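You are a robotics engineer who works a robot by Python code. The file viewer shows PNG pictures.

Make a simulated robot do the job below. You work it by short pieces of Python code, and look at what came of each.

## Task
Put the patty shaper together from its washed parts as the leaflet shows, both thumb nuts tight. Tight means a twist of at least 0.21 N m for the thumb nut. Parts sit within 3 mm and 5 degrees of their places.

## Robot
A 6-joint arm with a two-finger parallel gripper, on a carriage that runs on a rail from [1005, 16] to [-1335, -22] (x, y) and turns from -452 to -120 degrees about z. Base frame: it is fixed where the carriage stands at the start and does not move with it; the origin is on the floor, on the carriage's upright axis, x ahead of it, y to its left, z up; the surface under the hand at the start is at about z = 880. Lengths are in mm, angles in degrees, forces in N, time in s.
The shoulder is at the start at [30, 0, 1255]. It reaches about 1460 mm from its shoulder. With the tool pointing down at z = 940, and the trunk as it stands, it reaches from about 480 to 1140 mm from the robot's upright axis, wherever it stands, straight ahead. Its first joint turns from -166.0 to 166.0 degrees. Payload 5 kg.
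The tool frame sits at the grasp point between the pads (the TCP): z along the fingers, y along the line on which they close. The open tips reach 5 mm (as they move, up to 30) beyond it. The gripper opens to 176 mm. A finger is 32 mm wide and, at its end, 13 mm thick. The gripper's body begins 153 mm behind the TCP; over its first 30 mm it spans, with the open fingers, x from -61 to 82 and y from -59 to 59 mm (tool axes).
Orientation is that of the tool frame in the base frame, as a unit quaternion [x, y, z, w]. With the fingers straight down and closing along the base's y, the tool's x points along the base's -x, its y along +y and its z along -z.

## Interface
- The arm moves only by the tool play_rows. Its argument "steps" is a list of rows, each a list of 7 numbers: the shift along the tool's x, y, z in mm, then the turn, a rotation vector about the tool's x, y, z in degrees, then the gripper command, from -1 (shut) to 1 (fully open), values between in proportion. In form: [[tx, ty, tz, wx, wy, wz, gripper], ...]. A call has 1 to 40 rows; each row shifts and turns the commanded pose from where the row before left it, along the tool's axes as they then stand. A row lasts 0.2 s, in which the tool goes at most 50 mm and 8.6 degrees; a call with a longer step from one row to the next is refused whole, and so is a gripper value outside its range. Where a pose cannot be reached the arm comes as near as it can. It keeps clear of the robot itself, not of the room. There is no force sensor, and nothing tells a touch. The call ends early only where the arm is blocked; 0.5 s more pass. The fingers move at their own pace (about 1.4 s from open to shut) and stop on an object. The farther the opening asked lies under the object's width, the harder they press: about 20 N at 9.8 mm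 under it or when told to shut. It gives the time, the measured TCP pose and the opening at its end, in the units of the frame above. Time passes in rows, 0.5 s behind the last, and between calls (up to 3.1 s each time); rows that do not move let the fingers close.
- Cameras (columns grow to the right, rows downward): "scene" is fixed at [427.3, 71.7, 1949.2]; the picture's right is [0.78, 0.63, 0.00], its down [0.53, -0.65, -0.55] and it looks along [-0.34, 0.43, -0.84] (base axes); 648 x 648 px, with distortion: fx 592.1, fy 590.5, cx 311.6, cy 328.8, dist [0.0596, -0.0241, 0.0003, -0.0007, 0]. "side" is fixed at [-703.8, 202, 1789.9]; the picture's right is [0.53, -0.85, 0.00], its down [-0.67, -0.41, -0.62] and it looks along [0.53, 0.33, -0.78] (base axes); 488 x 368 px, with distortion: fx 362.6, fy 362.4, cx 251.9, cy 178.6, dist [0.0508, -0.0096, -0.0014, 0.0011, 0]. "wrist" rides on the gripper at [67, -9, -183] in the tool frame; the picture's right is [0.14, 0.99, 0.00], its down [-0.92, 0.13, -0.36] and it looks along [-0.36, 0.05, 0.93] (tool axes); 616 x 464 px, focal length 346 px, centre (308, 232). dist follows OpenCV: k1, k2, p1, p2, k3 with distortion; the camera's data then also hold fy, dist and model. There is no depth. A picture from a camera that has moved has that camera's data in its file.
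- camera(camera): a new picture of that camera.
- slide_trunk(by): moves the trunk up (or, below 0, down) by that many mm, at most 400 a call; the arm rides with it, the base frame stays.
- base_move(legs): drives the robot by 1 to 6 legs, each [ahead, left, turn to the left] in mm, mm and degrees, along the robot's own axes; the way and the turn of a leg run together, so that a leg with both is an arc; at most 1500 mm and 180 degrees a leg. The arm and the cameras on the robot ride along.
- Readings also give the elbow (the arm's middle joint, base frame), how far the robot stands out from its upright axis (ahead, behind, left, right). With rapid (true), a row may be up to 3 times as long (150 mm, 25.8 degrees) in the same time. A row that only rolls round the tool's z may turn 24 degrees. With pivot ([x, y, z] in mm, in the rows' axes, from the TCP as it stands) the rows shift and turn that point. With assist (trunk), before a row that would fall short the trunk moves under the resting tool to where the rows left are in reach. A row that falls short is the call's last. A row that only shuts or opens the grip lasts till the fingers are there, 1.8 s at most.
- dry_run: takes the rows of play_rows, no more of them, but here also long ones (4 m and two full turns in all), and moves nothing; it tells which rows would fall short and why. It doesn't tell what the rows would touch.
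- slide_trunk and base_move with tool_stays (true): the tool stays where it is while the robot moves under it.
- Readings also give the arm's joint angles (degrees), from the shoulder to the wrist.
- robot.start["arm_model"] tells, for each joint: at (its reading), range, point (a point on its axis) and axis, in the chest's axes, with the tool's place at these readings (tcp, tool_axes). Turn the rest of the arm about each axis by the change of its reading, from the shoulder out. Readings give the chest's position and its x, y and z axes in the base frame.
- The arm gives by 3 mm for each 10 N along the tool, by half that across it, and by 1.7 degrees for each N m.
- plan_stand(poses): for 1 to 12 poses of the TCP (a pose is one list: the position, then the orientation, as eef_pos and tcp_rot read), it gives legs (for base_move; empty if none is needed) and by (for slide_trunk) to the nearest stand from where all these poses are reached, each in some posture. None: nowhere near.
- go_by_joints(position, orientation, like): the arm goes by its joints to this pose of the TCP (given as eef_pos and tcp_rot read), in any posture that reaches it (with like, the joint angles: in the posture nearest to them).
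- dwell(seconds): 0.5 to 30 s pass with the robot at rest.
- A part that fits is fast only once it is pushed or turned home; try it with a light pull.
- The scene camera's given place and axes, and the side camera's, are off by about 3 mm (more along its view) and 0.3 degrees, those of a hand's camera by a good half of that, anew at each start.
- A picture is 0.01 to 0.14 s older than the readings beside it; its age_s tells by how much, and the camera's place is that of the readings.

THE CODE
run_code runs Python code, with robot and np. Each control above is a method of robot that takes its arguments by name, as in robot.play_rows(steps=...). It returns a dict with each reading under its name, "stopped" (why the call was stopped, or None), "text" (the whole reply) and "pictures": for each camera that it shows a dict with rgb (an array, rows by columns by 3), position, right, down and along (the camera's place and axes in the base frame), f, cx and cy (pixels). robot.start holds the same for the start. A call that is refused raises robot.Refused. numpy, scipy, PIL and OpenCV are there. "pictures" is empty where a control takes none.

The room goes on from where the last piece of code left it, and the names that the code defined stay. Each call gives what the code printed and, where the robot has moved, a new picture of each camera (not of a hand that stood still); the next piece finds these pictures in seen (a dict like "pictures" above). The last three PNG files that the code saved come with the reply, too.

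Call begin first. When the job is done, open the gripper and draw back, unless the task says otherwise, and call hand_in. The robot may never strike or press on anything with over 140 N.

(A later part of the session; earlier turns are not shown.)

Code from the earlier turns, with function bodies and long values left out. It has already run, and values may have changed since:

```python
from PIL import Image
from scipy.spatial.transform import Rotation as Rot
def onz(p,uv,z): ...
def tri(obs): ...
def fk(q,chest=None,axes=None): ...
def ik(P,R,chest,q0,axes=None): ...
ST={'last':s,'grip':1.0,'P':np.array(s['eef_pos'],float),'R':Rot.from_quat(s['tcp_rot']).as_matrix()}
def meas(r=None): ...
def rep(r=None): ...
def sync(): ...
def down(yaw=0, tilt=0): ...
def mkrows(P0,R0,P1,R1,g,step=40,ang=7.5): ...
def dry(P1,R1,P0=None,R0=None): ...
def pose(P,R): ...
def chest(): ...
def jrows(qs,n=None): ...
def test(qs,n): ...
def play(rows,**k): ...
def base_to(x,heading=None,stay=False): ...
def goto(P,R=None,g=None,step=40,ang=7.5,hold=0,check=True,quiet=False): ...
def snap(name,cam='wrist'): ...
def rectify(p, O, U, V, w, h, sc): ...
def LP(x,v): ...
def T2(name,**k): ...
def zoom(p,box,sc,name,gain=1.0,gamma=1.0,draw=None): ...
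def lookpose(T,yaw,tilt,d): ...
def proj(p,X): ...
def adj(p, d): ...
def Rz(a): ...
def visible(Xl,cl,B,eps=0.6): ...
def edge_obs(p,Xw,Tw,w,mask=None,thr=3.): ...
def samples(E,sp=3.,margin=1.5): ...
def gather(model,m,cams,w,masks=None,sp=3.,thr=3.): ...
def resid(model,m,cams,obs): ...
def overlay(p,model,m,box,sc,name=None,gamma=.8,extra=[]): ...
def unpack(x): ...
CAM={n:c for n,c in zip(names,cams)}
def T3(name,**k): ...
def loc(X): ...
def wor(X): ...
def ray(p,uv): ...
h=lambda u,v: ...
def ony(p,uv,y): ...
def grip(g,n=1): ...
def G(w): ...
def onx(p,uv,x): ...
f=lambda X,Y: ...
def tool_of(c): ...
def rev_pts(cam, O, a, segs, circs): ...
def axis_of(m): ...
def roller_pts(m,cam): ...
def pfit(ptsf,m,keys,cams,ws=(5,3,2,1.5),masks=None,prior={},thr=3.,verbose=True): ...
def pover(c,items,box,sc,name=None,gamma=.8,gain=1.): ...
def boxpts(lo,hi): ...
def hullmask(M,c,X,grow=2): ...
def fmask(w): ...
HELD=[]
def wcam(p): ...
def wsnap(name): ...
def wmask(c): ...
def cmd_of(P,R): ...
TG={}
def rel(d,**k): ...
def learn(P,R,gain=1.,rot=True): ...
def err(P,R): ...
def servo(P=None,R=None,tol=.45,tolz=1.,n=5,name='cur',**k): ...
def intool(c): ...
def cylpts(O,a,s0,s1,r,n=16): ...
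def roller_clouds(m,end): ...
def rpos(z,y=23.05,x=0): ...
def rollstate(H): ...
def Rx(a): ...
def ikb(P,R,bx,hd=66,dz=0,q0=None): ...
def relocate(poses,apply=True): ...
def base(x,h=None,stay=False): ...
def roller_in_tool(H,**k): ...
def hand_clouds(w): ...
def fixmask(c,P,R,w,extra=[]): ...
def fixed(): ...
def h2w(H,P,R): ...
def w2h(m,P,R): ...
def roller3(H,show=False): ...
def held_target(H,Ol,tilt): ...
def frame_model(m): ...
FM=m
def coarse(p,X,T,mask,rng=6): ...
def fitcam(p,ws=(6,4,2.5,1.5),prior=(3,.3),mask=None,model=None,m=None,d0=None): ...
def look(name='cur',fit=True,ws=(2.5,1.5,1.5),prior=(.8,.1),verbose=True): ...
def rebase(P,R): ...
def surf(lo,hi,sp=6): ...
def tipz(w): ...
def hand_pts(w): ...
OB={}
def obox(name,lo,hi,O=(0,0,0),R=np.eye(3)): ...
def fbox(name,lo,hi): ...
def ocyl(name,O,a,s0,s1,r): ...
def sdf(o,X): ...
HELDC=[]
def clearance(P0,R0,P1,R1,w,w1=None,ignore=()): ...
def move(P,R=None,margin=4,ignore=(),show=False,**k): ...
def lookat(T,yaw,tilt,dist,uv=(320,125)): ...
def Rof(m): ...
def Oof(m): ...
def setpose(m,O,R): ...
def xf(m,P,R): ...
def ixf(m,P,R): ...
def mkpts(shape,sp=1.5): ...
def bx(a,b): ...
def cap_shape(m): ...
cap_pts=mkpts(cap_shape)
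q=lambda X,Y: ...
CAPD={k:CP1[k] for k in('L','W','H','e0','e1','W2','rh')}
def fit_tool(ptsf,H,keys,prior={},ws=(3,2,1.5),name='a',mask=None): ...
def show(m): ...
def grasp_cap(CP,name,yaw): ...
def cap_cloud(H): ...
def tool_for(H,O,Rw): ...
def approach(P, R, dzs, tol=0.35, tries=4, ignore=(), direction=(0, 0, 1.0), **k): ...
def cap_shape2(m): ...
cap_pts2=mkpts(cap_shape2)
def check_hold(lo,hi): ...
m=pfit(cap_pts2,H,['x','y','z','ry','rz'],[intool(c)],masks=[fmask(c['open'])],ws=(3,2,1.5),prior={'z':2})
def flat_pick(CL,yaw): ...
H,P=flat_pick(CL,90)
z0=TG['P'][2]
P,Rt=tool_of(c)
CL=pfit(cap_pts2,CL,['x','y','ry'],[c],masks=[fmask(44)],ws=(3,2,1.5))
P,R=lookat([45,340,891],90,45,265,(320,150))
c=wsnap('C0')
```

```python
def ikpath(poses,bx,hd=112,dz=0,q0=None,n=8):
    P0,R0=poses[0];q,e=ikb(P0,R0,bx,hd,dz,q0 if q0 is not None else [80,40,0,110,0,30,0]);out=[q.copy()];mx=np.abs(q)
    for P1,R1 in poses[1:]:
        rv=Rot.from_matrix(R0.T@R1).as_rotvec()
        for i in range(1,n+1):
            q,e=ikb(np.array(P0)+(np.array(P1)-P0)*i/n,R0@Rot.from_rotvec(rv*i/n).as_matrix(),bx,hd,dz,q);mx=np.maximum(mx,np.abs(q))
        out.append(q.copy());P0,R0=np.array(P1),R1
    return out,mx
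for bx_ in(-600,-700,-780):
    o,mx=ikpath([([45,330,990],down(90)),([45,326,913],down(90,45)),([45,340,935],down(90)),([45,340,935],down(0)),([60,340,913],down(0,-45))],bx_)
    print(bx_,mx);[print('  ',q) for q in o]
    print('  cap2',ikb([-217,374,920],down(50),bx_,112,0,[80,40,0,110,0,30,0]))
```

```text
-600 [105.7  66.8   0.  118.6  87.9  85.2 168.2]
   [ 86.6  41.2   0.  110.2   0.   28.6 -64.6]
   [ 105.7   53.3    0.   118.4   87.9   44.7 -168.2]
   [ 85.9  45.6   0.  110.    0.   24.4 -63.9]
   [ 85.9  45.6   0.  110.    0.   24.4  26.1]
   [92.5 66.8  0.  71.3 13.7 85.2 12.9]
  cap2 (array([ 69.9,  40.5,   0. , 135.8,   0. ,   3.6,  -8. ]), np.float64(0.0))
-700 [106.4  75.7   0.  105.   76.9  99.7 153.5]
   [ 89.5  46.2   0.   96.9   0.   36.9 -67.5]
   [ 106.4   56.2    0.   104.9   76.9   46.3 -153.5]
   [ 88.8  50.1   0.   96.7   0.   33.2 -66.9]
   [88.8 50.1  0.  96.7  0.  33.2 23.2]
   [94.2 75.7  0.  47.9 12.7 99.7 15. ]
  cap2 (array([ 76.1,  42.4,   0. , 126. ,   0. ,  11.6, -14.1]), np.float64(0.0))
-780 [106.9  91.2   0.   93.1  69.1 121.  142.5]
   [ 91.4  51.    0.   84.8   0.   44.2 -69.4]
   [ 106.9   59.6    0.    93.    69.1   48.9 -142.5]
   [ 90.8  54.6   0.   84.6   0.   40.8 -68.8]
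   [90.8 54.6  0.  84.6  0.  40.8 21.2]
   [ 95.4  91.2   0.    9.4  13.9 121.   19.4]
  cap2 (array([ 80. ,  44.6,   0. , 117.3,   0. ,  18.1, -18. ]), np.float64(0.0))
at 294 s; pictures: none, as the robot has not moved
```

```python
move([100,335,1130],down(90),margin=10)
base(-680)
relocate([(wor([0,-60,1140]),down(90))])
move([47,325,1000],down(90),margin=10,g=G(112))
Cc=Oof(CL)-Rof(CL)[:,2]*14.3;R=down(90,45);d=R[:,2];T=np.array([Cc[0],Cc[1],895])-27*d-R[:,0]*.9
move(T-35*d,R,margin=8,hold=1,show=True);c=wsnap('a');P,Rt=tool_of(c);learn(P,Rt,.7)
move(T-12*d,R,margin=3,hold=1,show=True,step=10);c=wsnap('a');P,Rt=tool_of(c)
m=pfit(cap_pts2,CL,['x','y','ry'],[c],masks=[fmask(112)],ws=(4,3,2,1.5));print(show(m),err(P,Rt))
Cm=Oof(m)-Rof(m)[:,2]*14.3;T2_=np.array([Cm[0],Cm[1],895])-27*d-R[:,0]*.9;learn(P,Rt,.8)
move(T2_,R,margin=1.5,hold=1,show=True,step=6,ignore=['cap1']);c=wsnap('a');P,Rt=tool_of(c);print(err(P,Rt))
m=pfit(cap_pts2,m,['x','y','ry'],[c],masks=[fmask(112)],ws=(3,2,1.5));H=ixf(m,P,Rt);print(show(H))
pover(intool(c),[(cap_pts2,H)],(170,130,450,330),4,'a.png')
```

```text
['robot x, y, heading: [-677.9, -13.9, 112.6]', 'chest position: [-677.0, -11.1, 1255.9]']
t 297.6 pos [-106.8  332.5 1131.3] cmd [-106.8  332.5 1131.3] drot [0.0, 0.0, 0.0] open 111.6 q [84.2, 27.5, 0.0, 115.1, 0.0, 37.6, -61.8] stop None
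reloc t [0.48, -0.32, -0.03] r [-0.17, 0.05, -0.01] 311 0.19 OFF [-1.9 -0.4 -1.1] [-0.34, 0.33, 0.12]
clear [(21.7, 'cap1'), (31.1, 'table')]
clear [(3.9, 'cap1'), (14.8, 'table'), (73.7, 'base')]
{'x': 47.8, 'y': 329.23, 'ry': 0.26} n 282 med 0.34
([47.8, 329.23, 891.0], [89.89, 0.39, 0.78]) (array([0.3, 0.1, 0.8]), array([ 0.1,  0.1, -0.5]))
clear [(6.4, 'table'), (65.1, 'base'), (74.2, 'boltL-1')]
(array([-0.5,  0.3,  0.1]), array([0.1, 0.1, 0.1]))
{'x': 47.41, 'y': 330.51, 'ry': 0.43} n 284 med 0.28
([13.22, -0.4, 20.46], [-135.25, -0.78, -90.36])
at 305 s; pictures: scene, wrist, side, a.png
```

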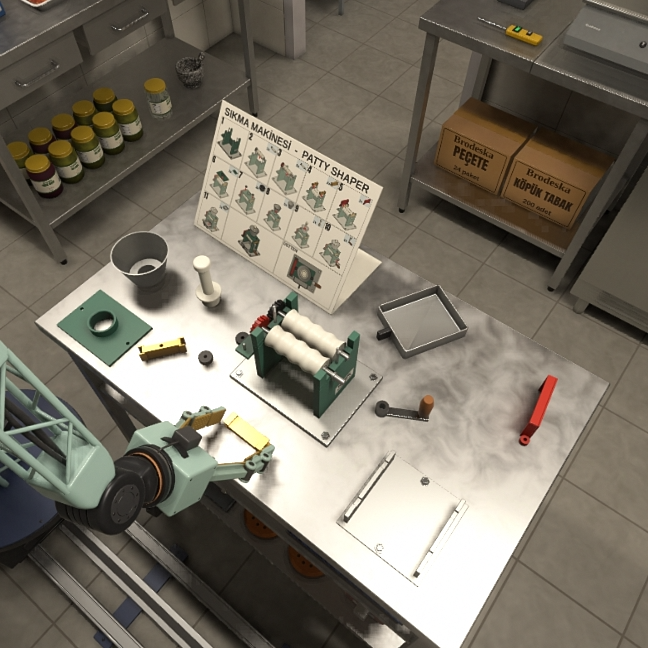

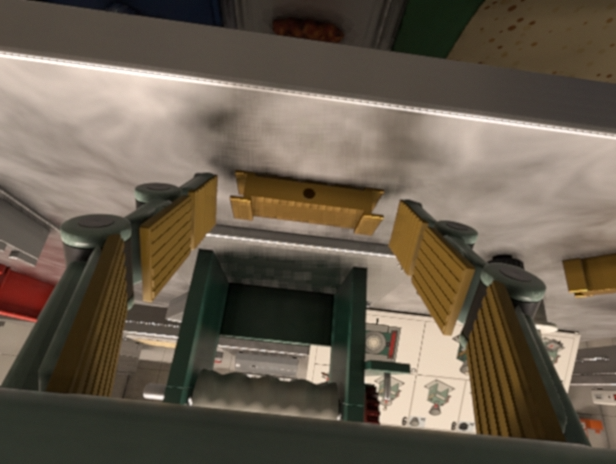

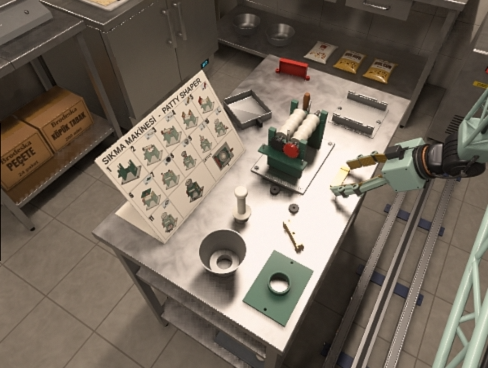

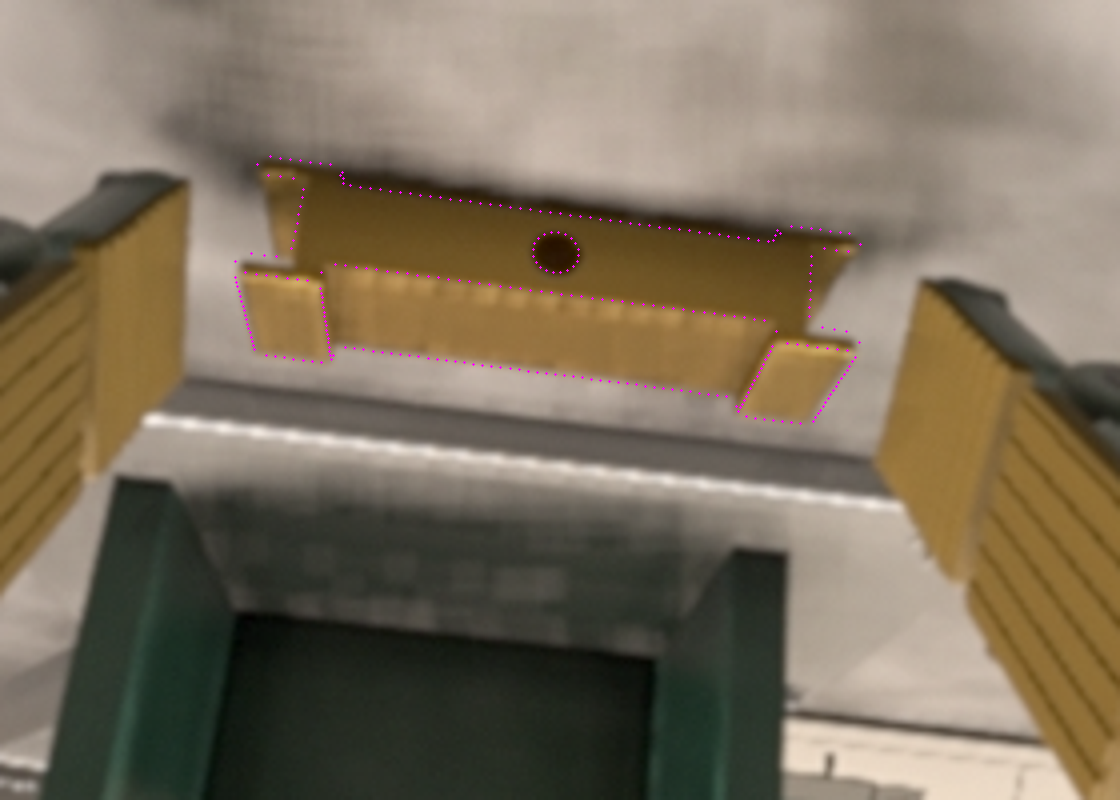

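```python
rel([.4,3,-1],margin=1.5,hold=1,ignore=['cap1'])
c=wsnap('a');P,Rt=tool_of(c);m=pfit(cap_pts2,m,['x','y','ry'],[c],masks=[fmask(112)],ws=(3,2,1.5));H=ixf(m,P,Rt);print(show(H))
print(grip(-1));del OB['cap1']
rel([0,0,8],step=4,ignore=['table'],hold=1);check_hold(88,97)
H,t,c=fit_tool(cap_pts2,H,['x','y','z','rx'],prior={'z':1.5,'rx':3});print(show(H))
def pivot_move(H,ctr_w,R,**k):
    ch=Oof(H)-Rof(H)[:,2]*14.3;move(np.array(ctr_w)-R@ch,R,**k)
HELDC[:]=[cap_cloud(H)]
for tl in(45,30,15,0):
    pivot_move(H,[47,345,910],down(90,tl),step=8,ang=4,ignore=['table']);check_hold(88,97)
H,t,c=fit_tool(cap_pts2,H,['x','y','z','rx'],prior={'z':1.5,'rx':3});print(show(H))
pover(t,[(cap_pts2,H)],(170,130,450,330),4,'a.png')
```

```text
{'x': 47.19, 'y': 332.24, 'ry': 0.52} n 279 med 0.17
([14.36, 0.19, 18.62], [-135.16, -0.87, -90.4])
94.2
{'x': 14.37, 'y': -0.38, 'z': 18.2, 'rx': -0.15} n 247 med 0.14
([14.37, -0.38, 18.2], [-135.31, -0.87, -90.4])
{'x': 14.36, 'y': -0.3, 'z': 17.99, 'rx': -1.54} n 228 med 0.12
([14.36, -0.3, 17.99], [-136.7, -0.87, -90.4])
at 312 s; pictures: scene, wrist, side, a.png
```

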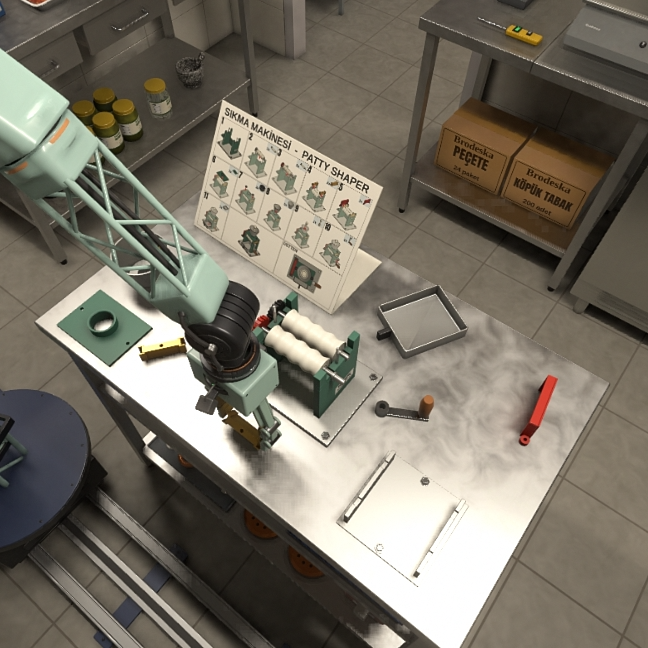

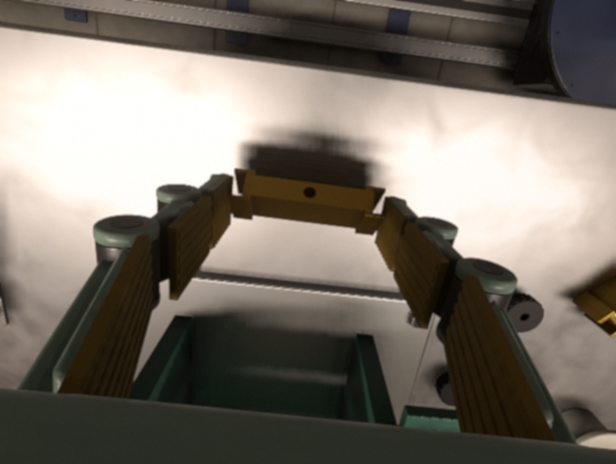

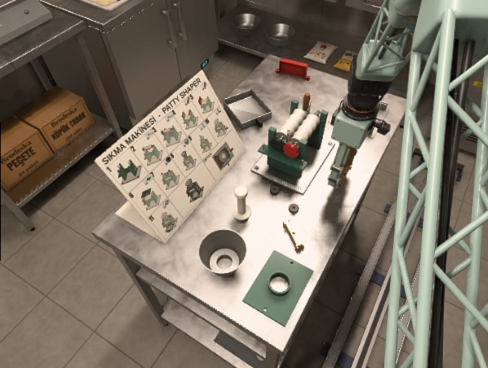

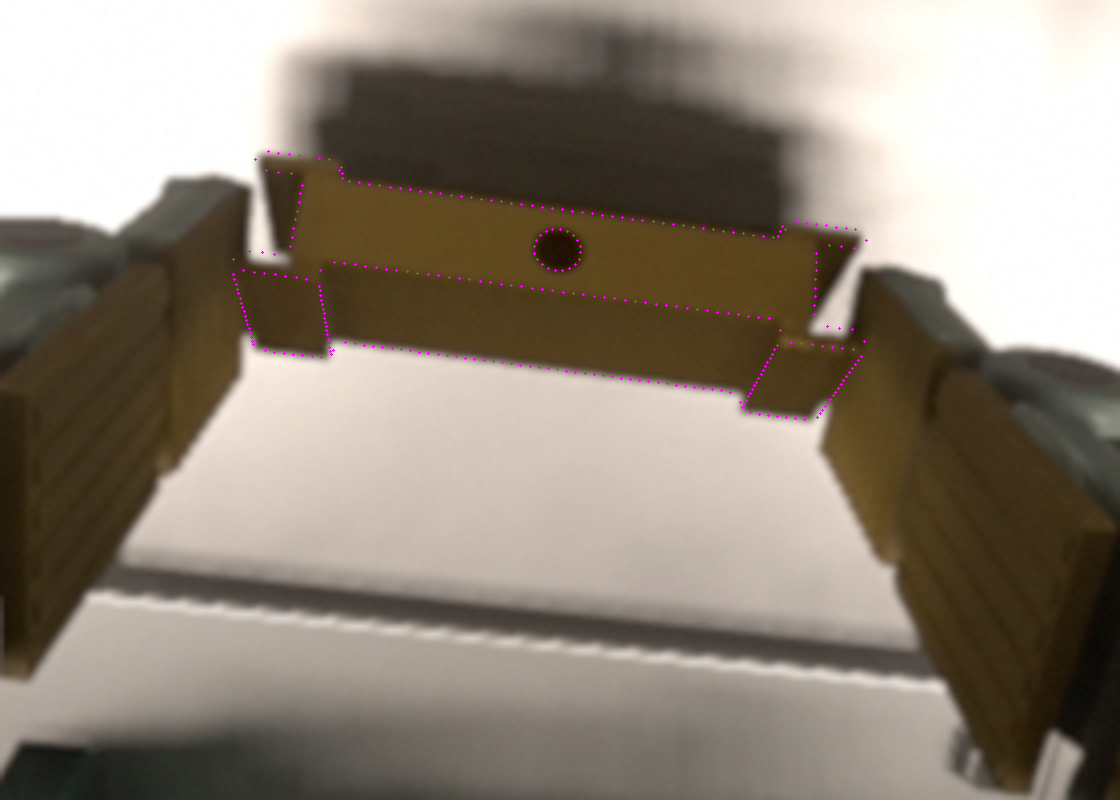

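```python
for yw_,tl in((45,0),(0,0),(0,-22),(0,-43)):
    pivot_move(H,[47,330,912],down(yw_,tl),step=8,ang=4,ignore=['table']);check_hold(88,97)
H,t,c=fit_tool(cap_pts2,H,['x','y','z','rx'],prior={'z':1.5,'rx':3});P,Rt=tool_of(c);learn(P,Rt,.8);print(show(xf(H,P,Rt)))
Rw=Rz(-90)
Pp,Rp=tool_for(H,[47,330,880.5+28.6],Rw);print(Rot.from_matrix(Rp@TG['R'].T).as_rotvec(degrees=True))
move(Pp+[0,0,6],Rp,step=5,ignore=['table'],hold=1);c=wsnap('a');P,Rt=tool_of(c);print(err(P,Rt),clearance(Pp,Rp,Pp,Rp,94)[:2]);learn(P,Rt,.7)
move(Pp+[0,0,.3],Rp,step=3,ignore=['table'],hold=1);c=wsnap('a');P,Rt=tool_of(c);print(err(P,Rt))
grip(G(112));HELDC.clear();rel(-Rp[:,2]*12+[0,0,6],ignore=['table'],step=8);rel(-Rp[:,2]*50+[0,0,20],ignore=['table'])
obox('cap1',(-11,-48,870),(11,48,910),(47,330,0))
c=wsnap('a');CP1=setpose(dict(CAPD),[47,330,909],Rz(90));CP1=pfit(cap_pts,CP1,['x','y','rz'],[c],masks=[fmask(112)],ws=(4,3,2,1.5));pover(c,[(cap_pts,CP1)],(170,130,450,330),4,'a.png')
```

```text
{'x': 14.02, 'y': -0.27, 'z': 18.27, 'rx': -2.04} n 243 med 0.09
([46.87, 329.03, 926.48], [0.23, 0.76, -90.24])
[-0.9 -0.2  0.3]
(array([-0.1, -0.6, -0.3]), array([0.2, 0.3, 0. ])) [(1.1, 'table'), (19.6, 'base')]
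(array([-0.3, -1. ,  0.7]), array([0.2, 0.2, 0.1]))
{'x': 48.24, 'y': 330.62, 'rz': 0.69} n 277 med 0.4
at 326 s; pictures: scene, wrist, side, a.png
```

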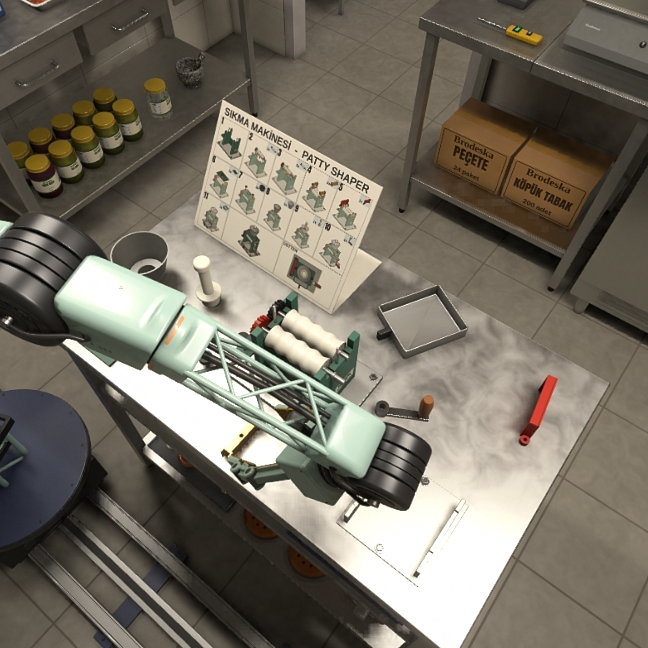

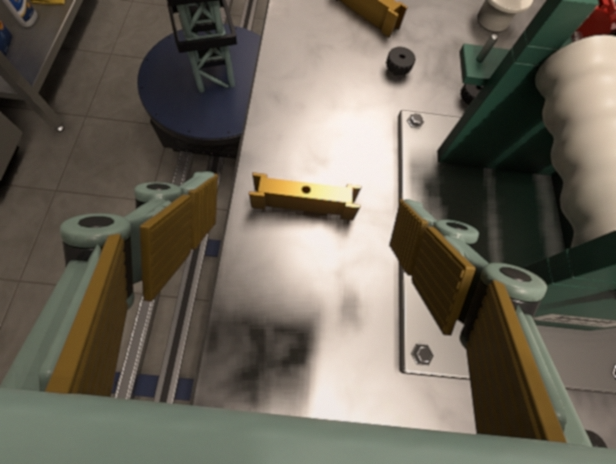

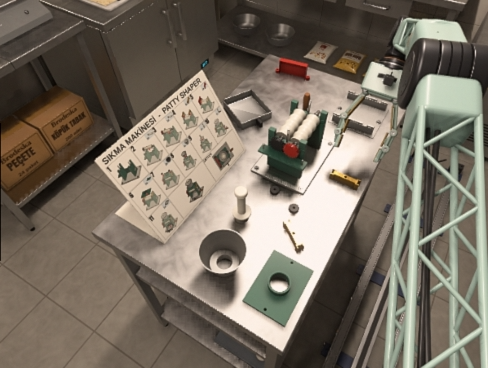

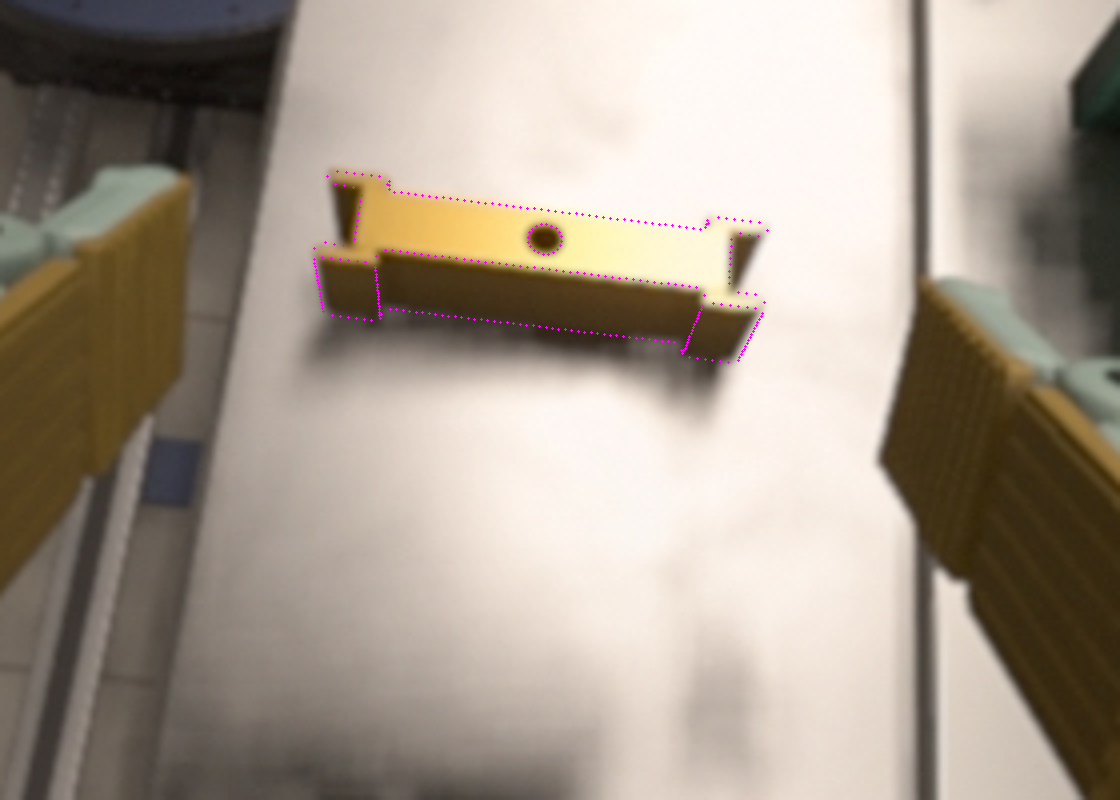

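```python
def grasp_cap(CP,name,yaw,top=8.):
    R=down(yaw);O=Oof(CP);T=O+[0,0,top]-R[:,0]*.9
    move(T+[0,0,75],R,g=G(36),margin=10,hold=2);move(T+[0,0,32],R,hold=1,ignore=[name],step=15)
    m=CP
    for dz in(32,10,0):
        c=wsnap('a');P,Rt=tool_of(c)
        m=pfit(cap_pts,m,['x','y','rz'],[c],masks=[fmask(36)],ws=(4,3,2,1.5),verbose=False)
        H=ixf(m,P,Rt);print('cap in tool',show(H))
        if dz:
            nz={32:10,10:0}[dz];d=Rt@np.array([H['x']-.9,H['y'],0]);e=Rof(H)[:,0];e=e*np.sign(e[0]);dy=-np.degrees(np.arctan2(e[1],e[0]))
            move(TG['P']+d*.7+[0,0,nz-(H['z']-top)],Rz(dy)@TG['R'],step=8,hold=1,ignore=[name,'table'])
    return H,c
move([60,330,1010],down(0,-20),margin=10);move([50,330,1000],down(45),g=G(36),margin=10)
H,c=grasp_cap(CP1,'cap1',90.7)
print(grip(-1));del OB['cap1'];rel([0,0,15],step=5,ignore=['table'],hold=1);check_hold(11,16)
H0=setpose(H,[H['x'],0,H['z']],np.diag([-1.,1,-1]))
HC,t,c=fit_tool(cap_pts,H0,['x','y','z','ry','rz'],prior={'z':.7,'ry':1},mask=np.zeros((464,616),np.uint8),ws=(2,1.5))
HELDC[:]=[cap_cloud(HC)];HELD[:]=[cap_cloud(HC)]
for z in(1000,1070,1130):
    move([60,350,z],down(91),step=12);check_hold(11,16)
    HC,t,c=fit_tool(cap_pts,HC,['x','y','z','ry','rz'],prior={'z':.5,'ry':1},mask=np.zeros((464,616),np.uint8),ws=(2,1.5))
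pover(t,[(cap_pts,HC)],(200,100,420,330),4,'a.png')
```

```text
cap in tool ([2.26, -0.51, 37.79], [179.93, 0.08, -179.88])
cap in tool ([0.43, -0.9, 20.15], [179.93, 0.12, 179.93])
cap in tool ([1.94, -0.72, 7.54], [-179.98, 0.03, 179.89])
14.0
{'x': 1.8, 'y': -0.32, 'z': 8.22, 'ry': 0.4, 'rz': 0.08} n 208 med 0.34
{'x': 1.64, 'y': -0.29, 'z': 9.03, 'ry': 0.53, 'rz': 0.09} n 214 med 0.36
{'x': 1.61, 'y': -0.28, 'z': 9.05, 'ry': -0.08, 'rz': 0.03} n 214 med 0.35
{'x': 1.64, 'y': -0.28, 'z': 8.75, 'ry': -0.4, 'rz': -0.01} n 207 med 0.37
at 341 s; pictures: scene, wrist, side, a.png
```

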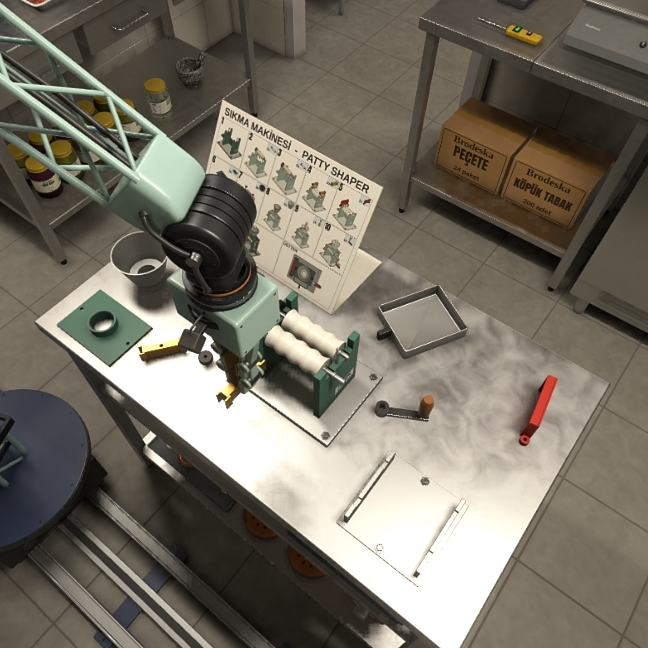

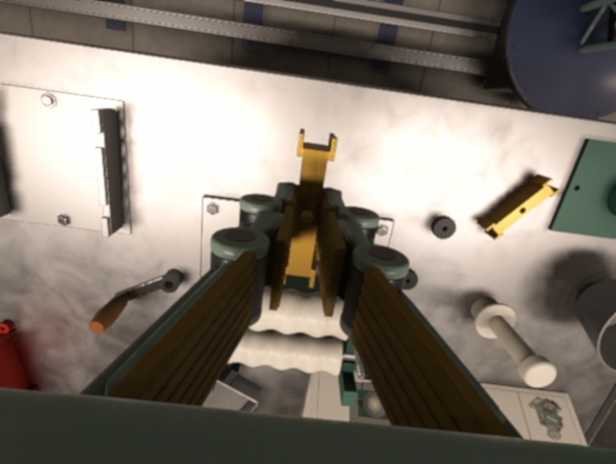

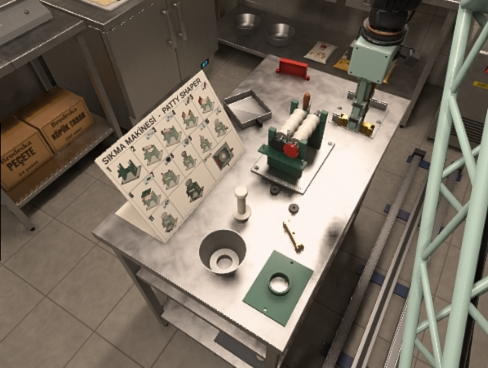

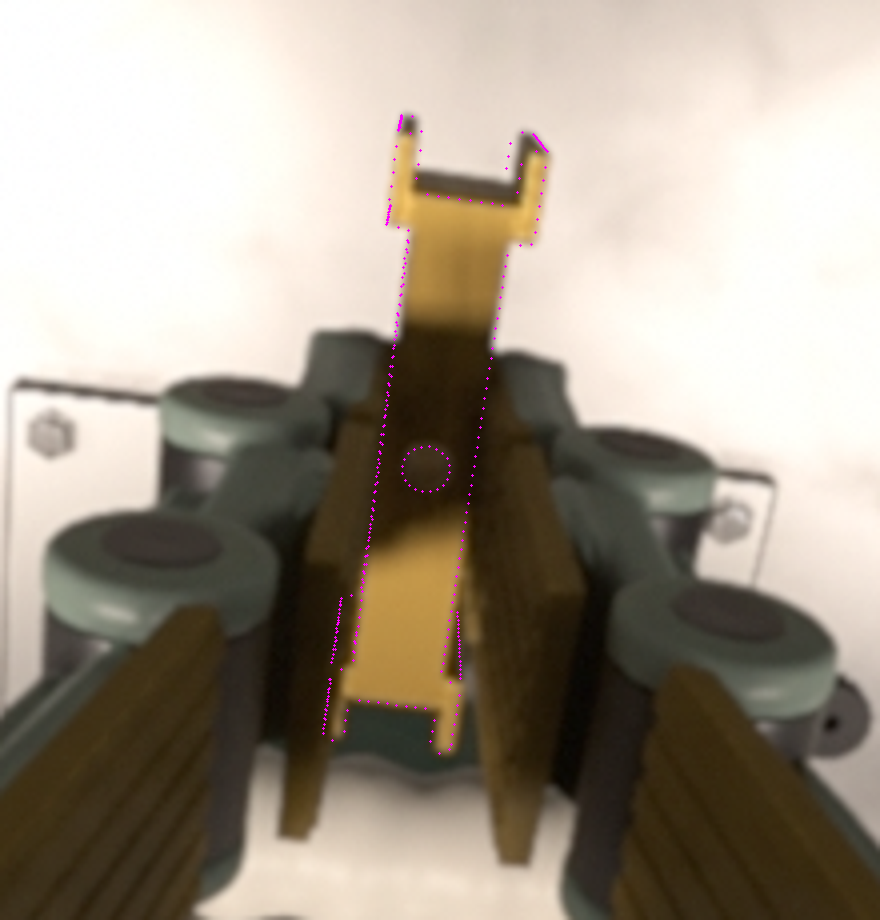

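```python
HC=setpose(HC,[1.7,-.15,8.5],np.diag([-1.,1,-1]))
def tr(ptsf,H,keys,prior,ws=(2,1.5)):
    c=CAM['cur'];return pfit(ptsf,H,keys,[intool(c)],masks=[np.zeros((464,616),np.uint8)],prior=prior,ws=ws)
Pc,Rc=tool_for(HC,wor([72.05,0,1070.7+28.6]),Rz(FM['yaw']+90))
move(Pc+[0,-10,25],Rc,margin=8,step=15);check_hold(11,16)
P,R=approach(Pc,Rc,[18,12,7,3],tol=.4,tries=5);check_hold(11,16)
m=tr(cap_pts,HC,['x','y','z','ry'],{'z':.5,'ry':1})
W_=xf(HC,P,R);print(loc(Oof(W_)),loc(Oof(W_)-28.6*Rof(W_)[:,2]))
sc,sd=fixed();pover(sc,[(cap_pts,W_)],(290,290,400,400),9,'a.png')
```

```text
dz 18 err [0.57, 0.77, -1.14] [-0.15, 0.01, -0.17] ([-0.66, 0.49, 0.73], 187, np.float64(0.19))
 dz 12 err [-0.53, -0.25, 0.91] [-0.06, -0.08, 0.25] ([0.21, -0.6, -0.37], 192, np.float64(0.24))
 dz 7 err [-0.55, -0.26, -0.52] [-0.02, -0.1, 0.27] ([0.48, 0.03, -0.24], 192, np.float64(0.26))
 dz 3 err [0.06, 0.27, 0.71] [-0.05, -0.06, -0.17] ([2.18, 0.63, -0.89], 192, np.float64(0.23))
{'x': 1.74, 'y': -0.43, 'z': 8.81, 'ry': 0.21} n 213 med 0.38
[  72.1    0.3 1103. ] [  72.1    0.2 1074.4]
at 347 s; pictures: scene, wrist, side, a.png
```

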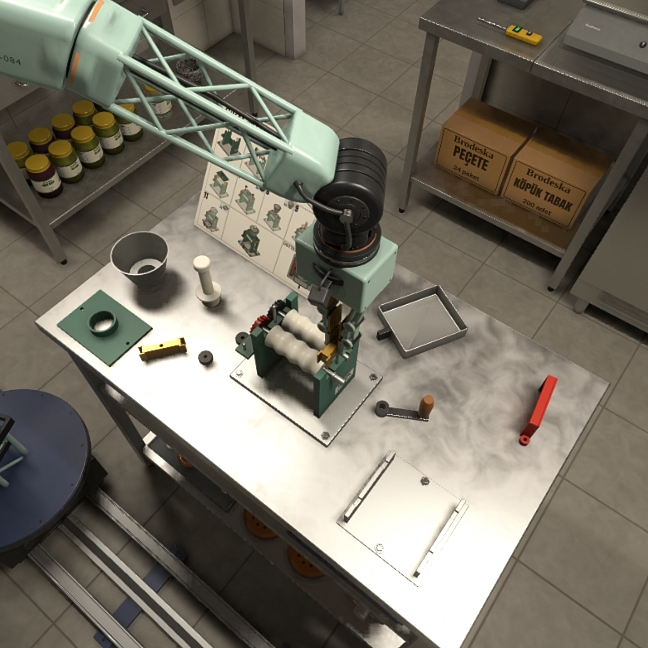

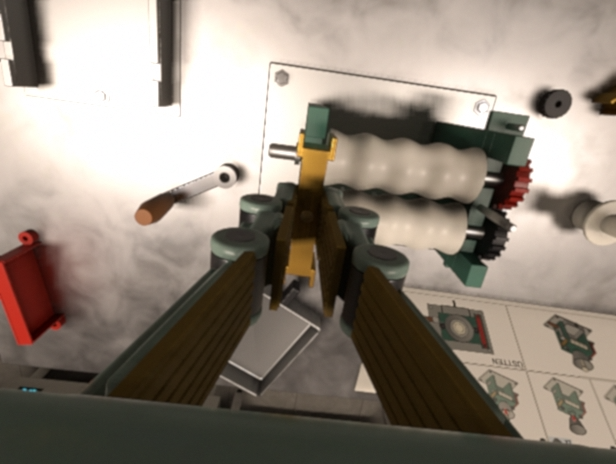

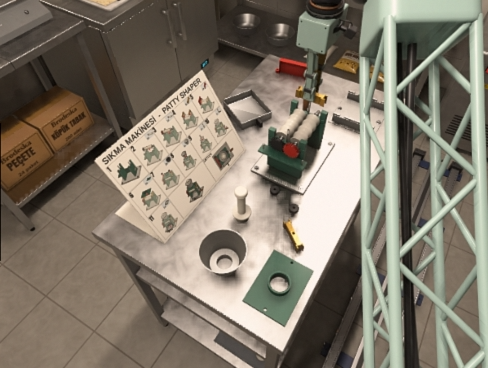

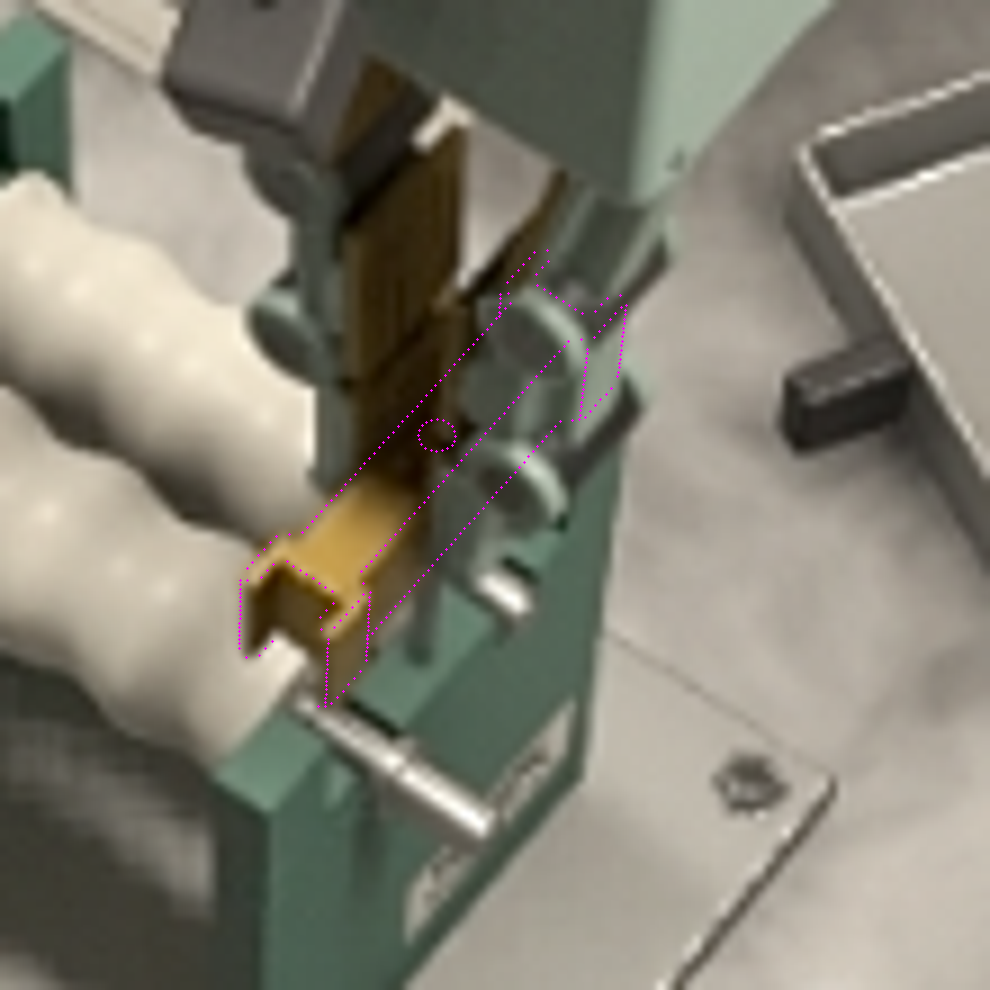

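```python
def capstate(H):
    P,R=look(verbose=False);m=pfit(cap_pts,H,['x','y','z','ry'],[intool(CAM['cur'])],masks=[np.zeros((464,616),np.uint8)],prior={'z':1,'ry':2},ws=(2.5,1.5),verbose=False);W_=xf(m,P,R)
    print('err',*[np.round(e,2).tolist() for e in err(P,R)],'hand',show(m),'bottom',np.round(loc(Oof(W_)-28.6*Rof(W_)[:,2]),1),CAM['cur']['open']);return P,R,m
ig=['stud','post','wall','roller','shaft']
for dz in(-4,-4,-6,-9):
    rel([0,0,dz],step=3,ignore=ig);P,R,m=capstate(HC)
    if err(P,R)[0][2]>2.2 or m['z']<HC['z']-2: print('resists');break
```

```text
err [0.28, 0.19, 0.88] [-0.08, -0.01, -0.22] hand ([1.76, -0.47, 8.65], [180.0, -0.41, 180.0]) bottom [  72.7   -0.1 1070.4] 14.0
err [-0.14, 0.97, -0.15] [-0.05, -0.07, -0.24] hand ([1.72, -0.43, 9.11], [180.0, -0.19, 180.0]) bottom [  72.2    0.8 1064.9] 14.0
err [0.32, 0.34, -0.45] [-0.05, 0.03, -0.03] hand ([1.87, -0.44, 7.98], [180.0, -0.57, 180.0]) bottom [  72.6   -0.2 1059.8] 14.0
err [-0.24, 0.61, -0.36] [-0.05, -0.01, -0.19] hand ([1.84, -0.43, 8.74], [180.0, -0.51, 180.0]) bottom [  72.1    0.2 1050.1] 14.0
at 350 s; pictures: scene, wrist, side
```

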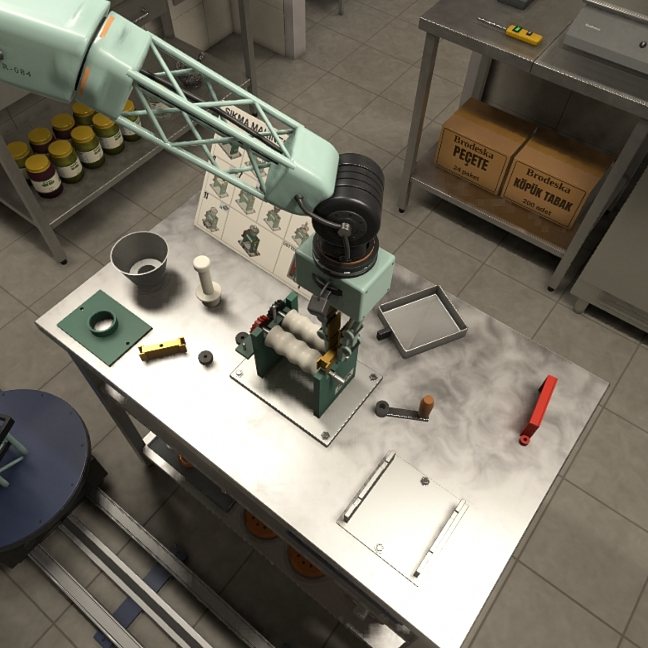

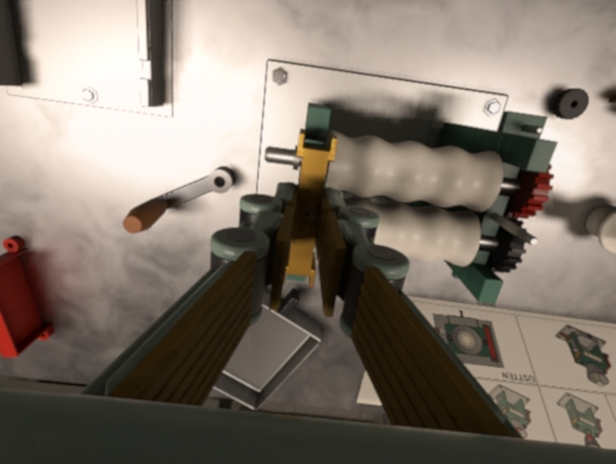

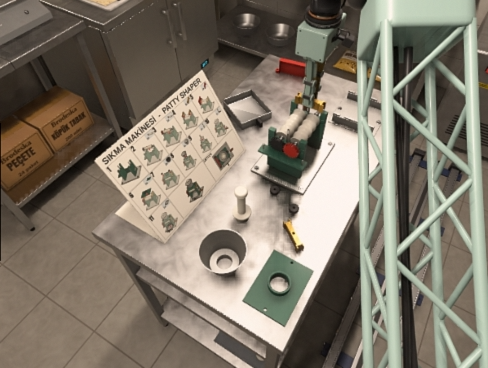

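```python
ok=True
for d in((0,-.3,-4),(0,0,-6),(0,0,-10.5)):
    rel(d,step=3,ignore=ig);P,R,m=capstate(HC)
    if err(P,R)[0][2]>2.2 or m['z']<HC['z']-2: print('resists');ok=False;break
if ok:
    grip(G(26));HELDC.clear();HELD.clear();rel([0,0,45],step=12,ignore=ig)
    move(wor([50,-30,1125]),down(91),g=G(110),hold=4)
    P,R=look('a');c=CAM['a'];sc,sd=fixed()
    CR=setpose(dict(CAPD),wor([72,0,1048.6]),Rz(91))
    m=pfit(cap_pts,CR,['x','y','z','ry','rz'],[c,sc,sd],masks=[fmask(110),None,None],ws=(3,2,1.5));print(loc(Oof(m)))
    pover(sc,[(cap_pts,m)],(290,310,400,410),9,'a.png')
```

```text
err [0.67, 0.17, 0.21] [0.0, -0.05, -0.21] hand ([2.38, -0.38, 6.22], [180.0, -2.83, 180.0]) bottom [  73.    -2.2 1049.2] 14.0
resists
at 351 s; pictures: scene, wrist, side
```

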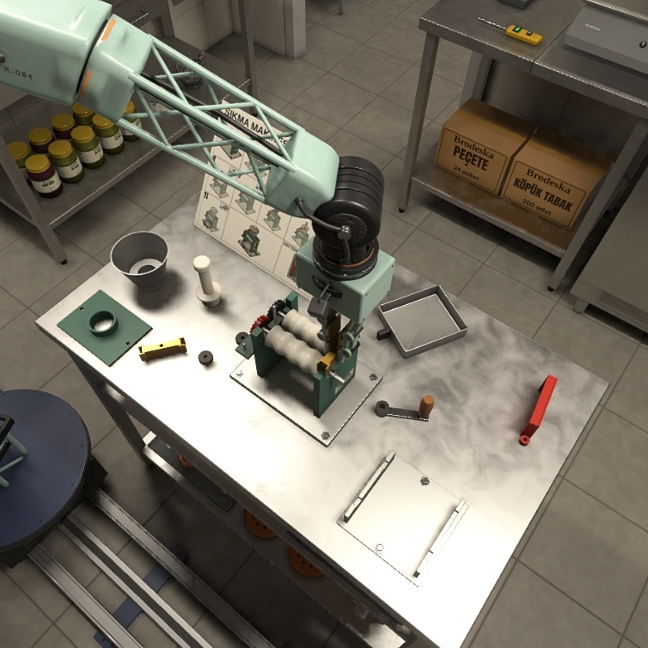

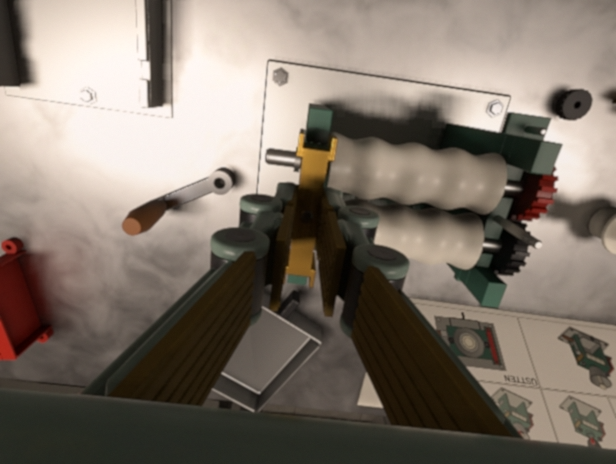

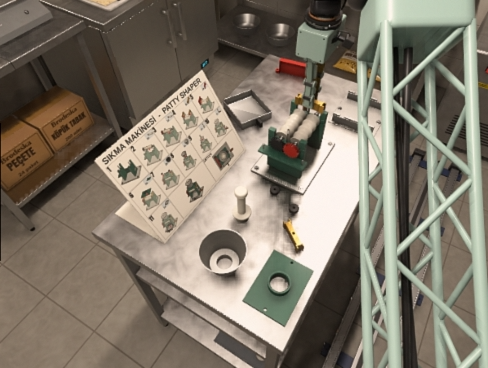

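```python
c=CAM['cur'];W=Image.new('RGB',(1500,1000))
W.paste(zoom(c,(285,95,350,185),11,None,gamma=.7),(0,0));W.paste(zoom(c,(270,235,335,325),11,None,gamma=.7),(750,0));W.save('a.png')
pover(intool(c),[(cap_pts,m)],(260,95,360,315),6,'b.png')
sc,sd=fixed();zoom(sc,(300,325,370,395),14,'c.png')
```

```text
at 351 s; pictures: a.png, b.png, c.png
```

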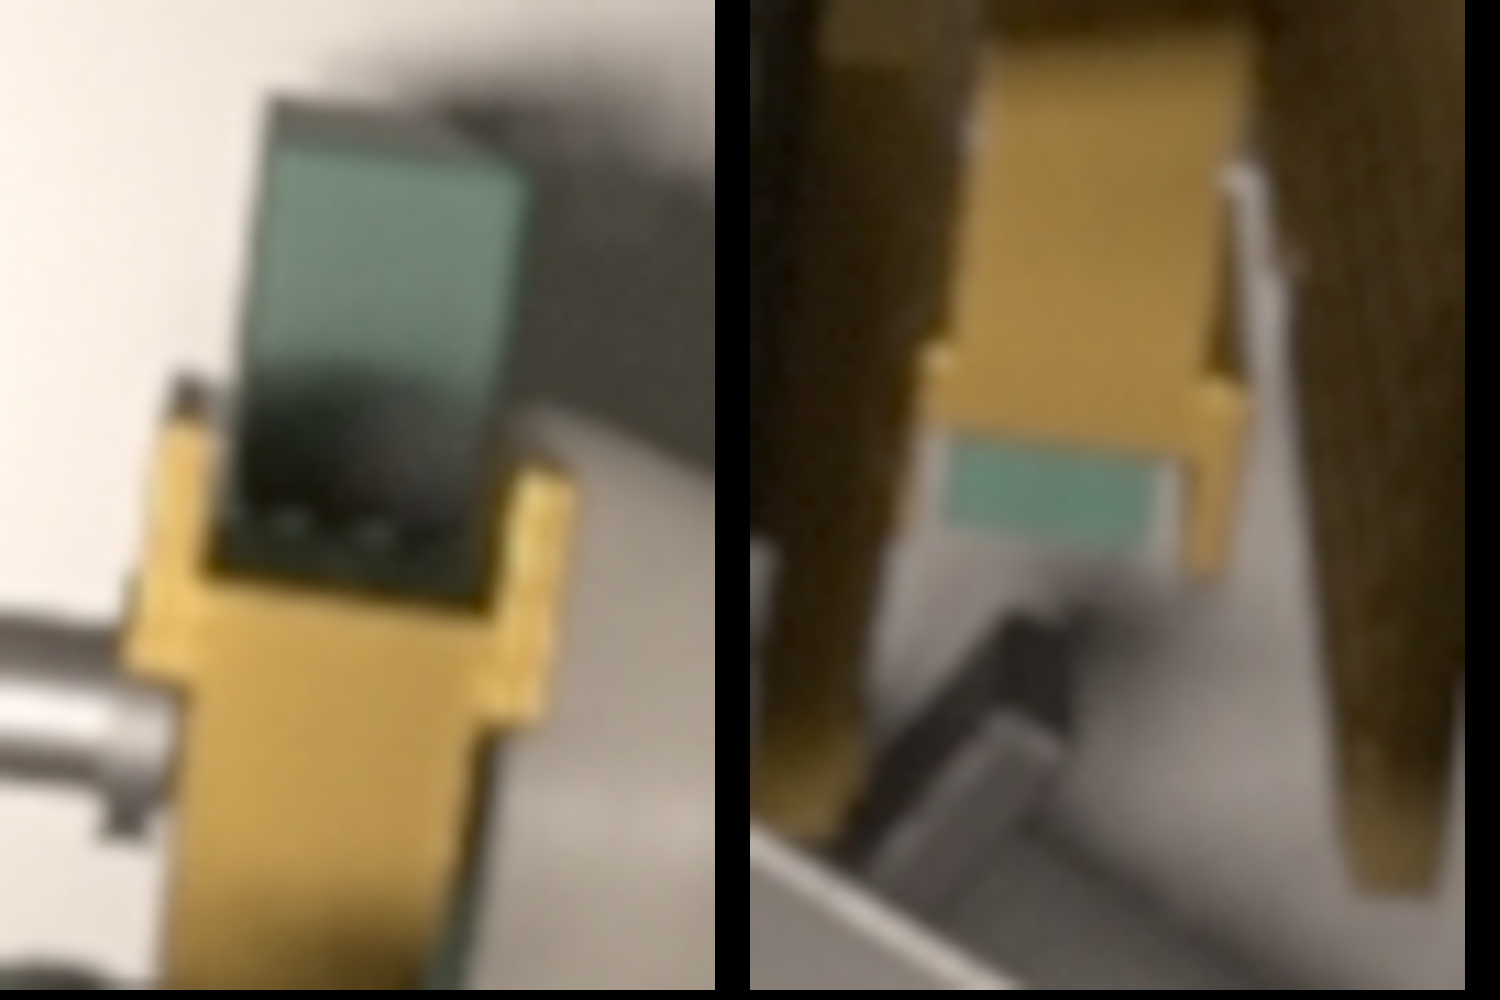

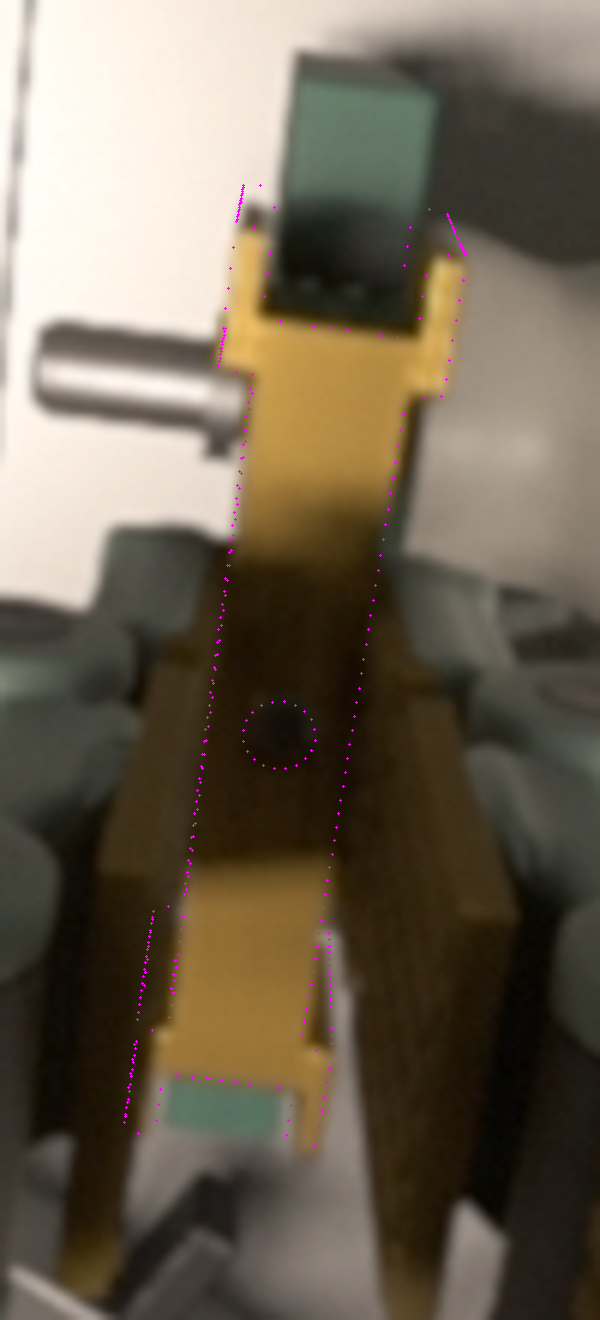

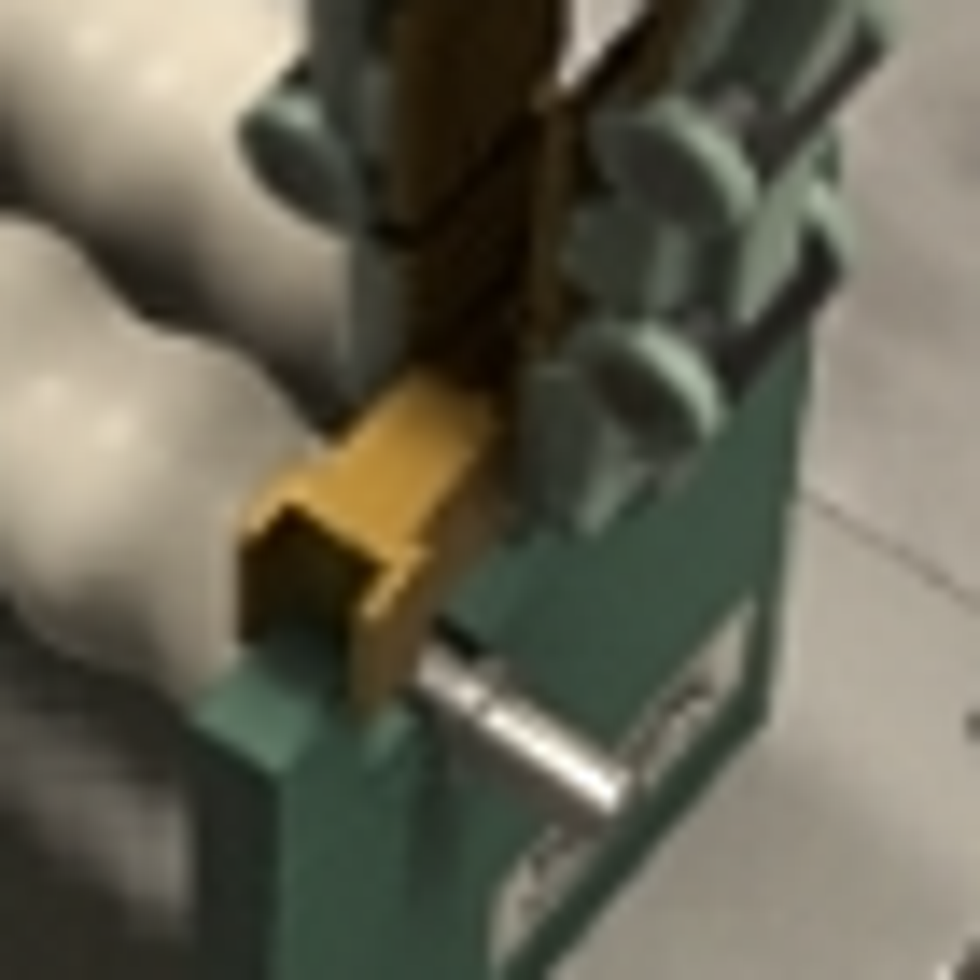

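```python
def endrows(c):
    a=c['rgb'].astype(float);yel=a[...,0]-a[...,2];out=[]
    for col,r0,r1,sg in((316,140,158,1),(300,268,285,-1)):
        p=yel[r0:r1,col-3:col+4].mean(1);g=np.diff(p)*sg;k=g.argmax();w=np.clip(g[max(k-2,0):k+3],0,None);out.append(round(r0+1+(w*np.arange(max(k-2,0),k+3)[:len(w)]).sum()/w.sum(),2))
    return out
print(endrows(CAM['a']),endrows(CAM['cur']))
```

```text
[np.float64(149.98), np.float64(276.75)] [np.float64(149.76), np.float64(275.82)]
at 351 s; pictures: none, as the robot has not moved
```

```python
e0=np.array(endrows(CAM['cur']))
for d in((-.8,0,-2),(0,0,-4),(0,0,-5),(0,0,-5.5)):
    rel(d,step=3,ignore=ig);P,R=look(verbose=False);e=np.array(endrows(CAM['cur']));print(err(P,R)[0],e-e0,P[2])
    if err(P,R)[0][2]>2.2 or np.abs(e-e0).max()>1.2: print('resists');break
```

```text
[0.3 0.3 0. ] [ 0. -0.] 1081.8496223522175
[0.5 0.4 0.6] [ 0. -0.] 1078.4357346982433
[ 0.1 -0.   0. ] [0. 0.] 1072.8374103989686
[ 0.1 -0.1  0.6] [0. 0.] 1067.9321539205448
at 354 s; pictures: scene, wrist, side
```

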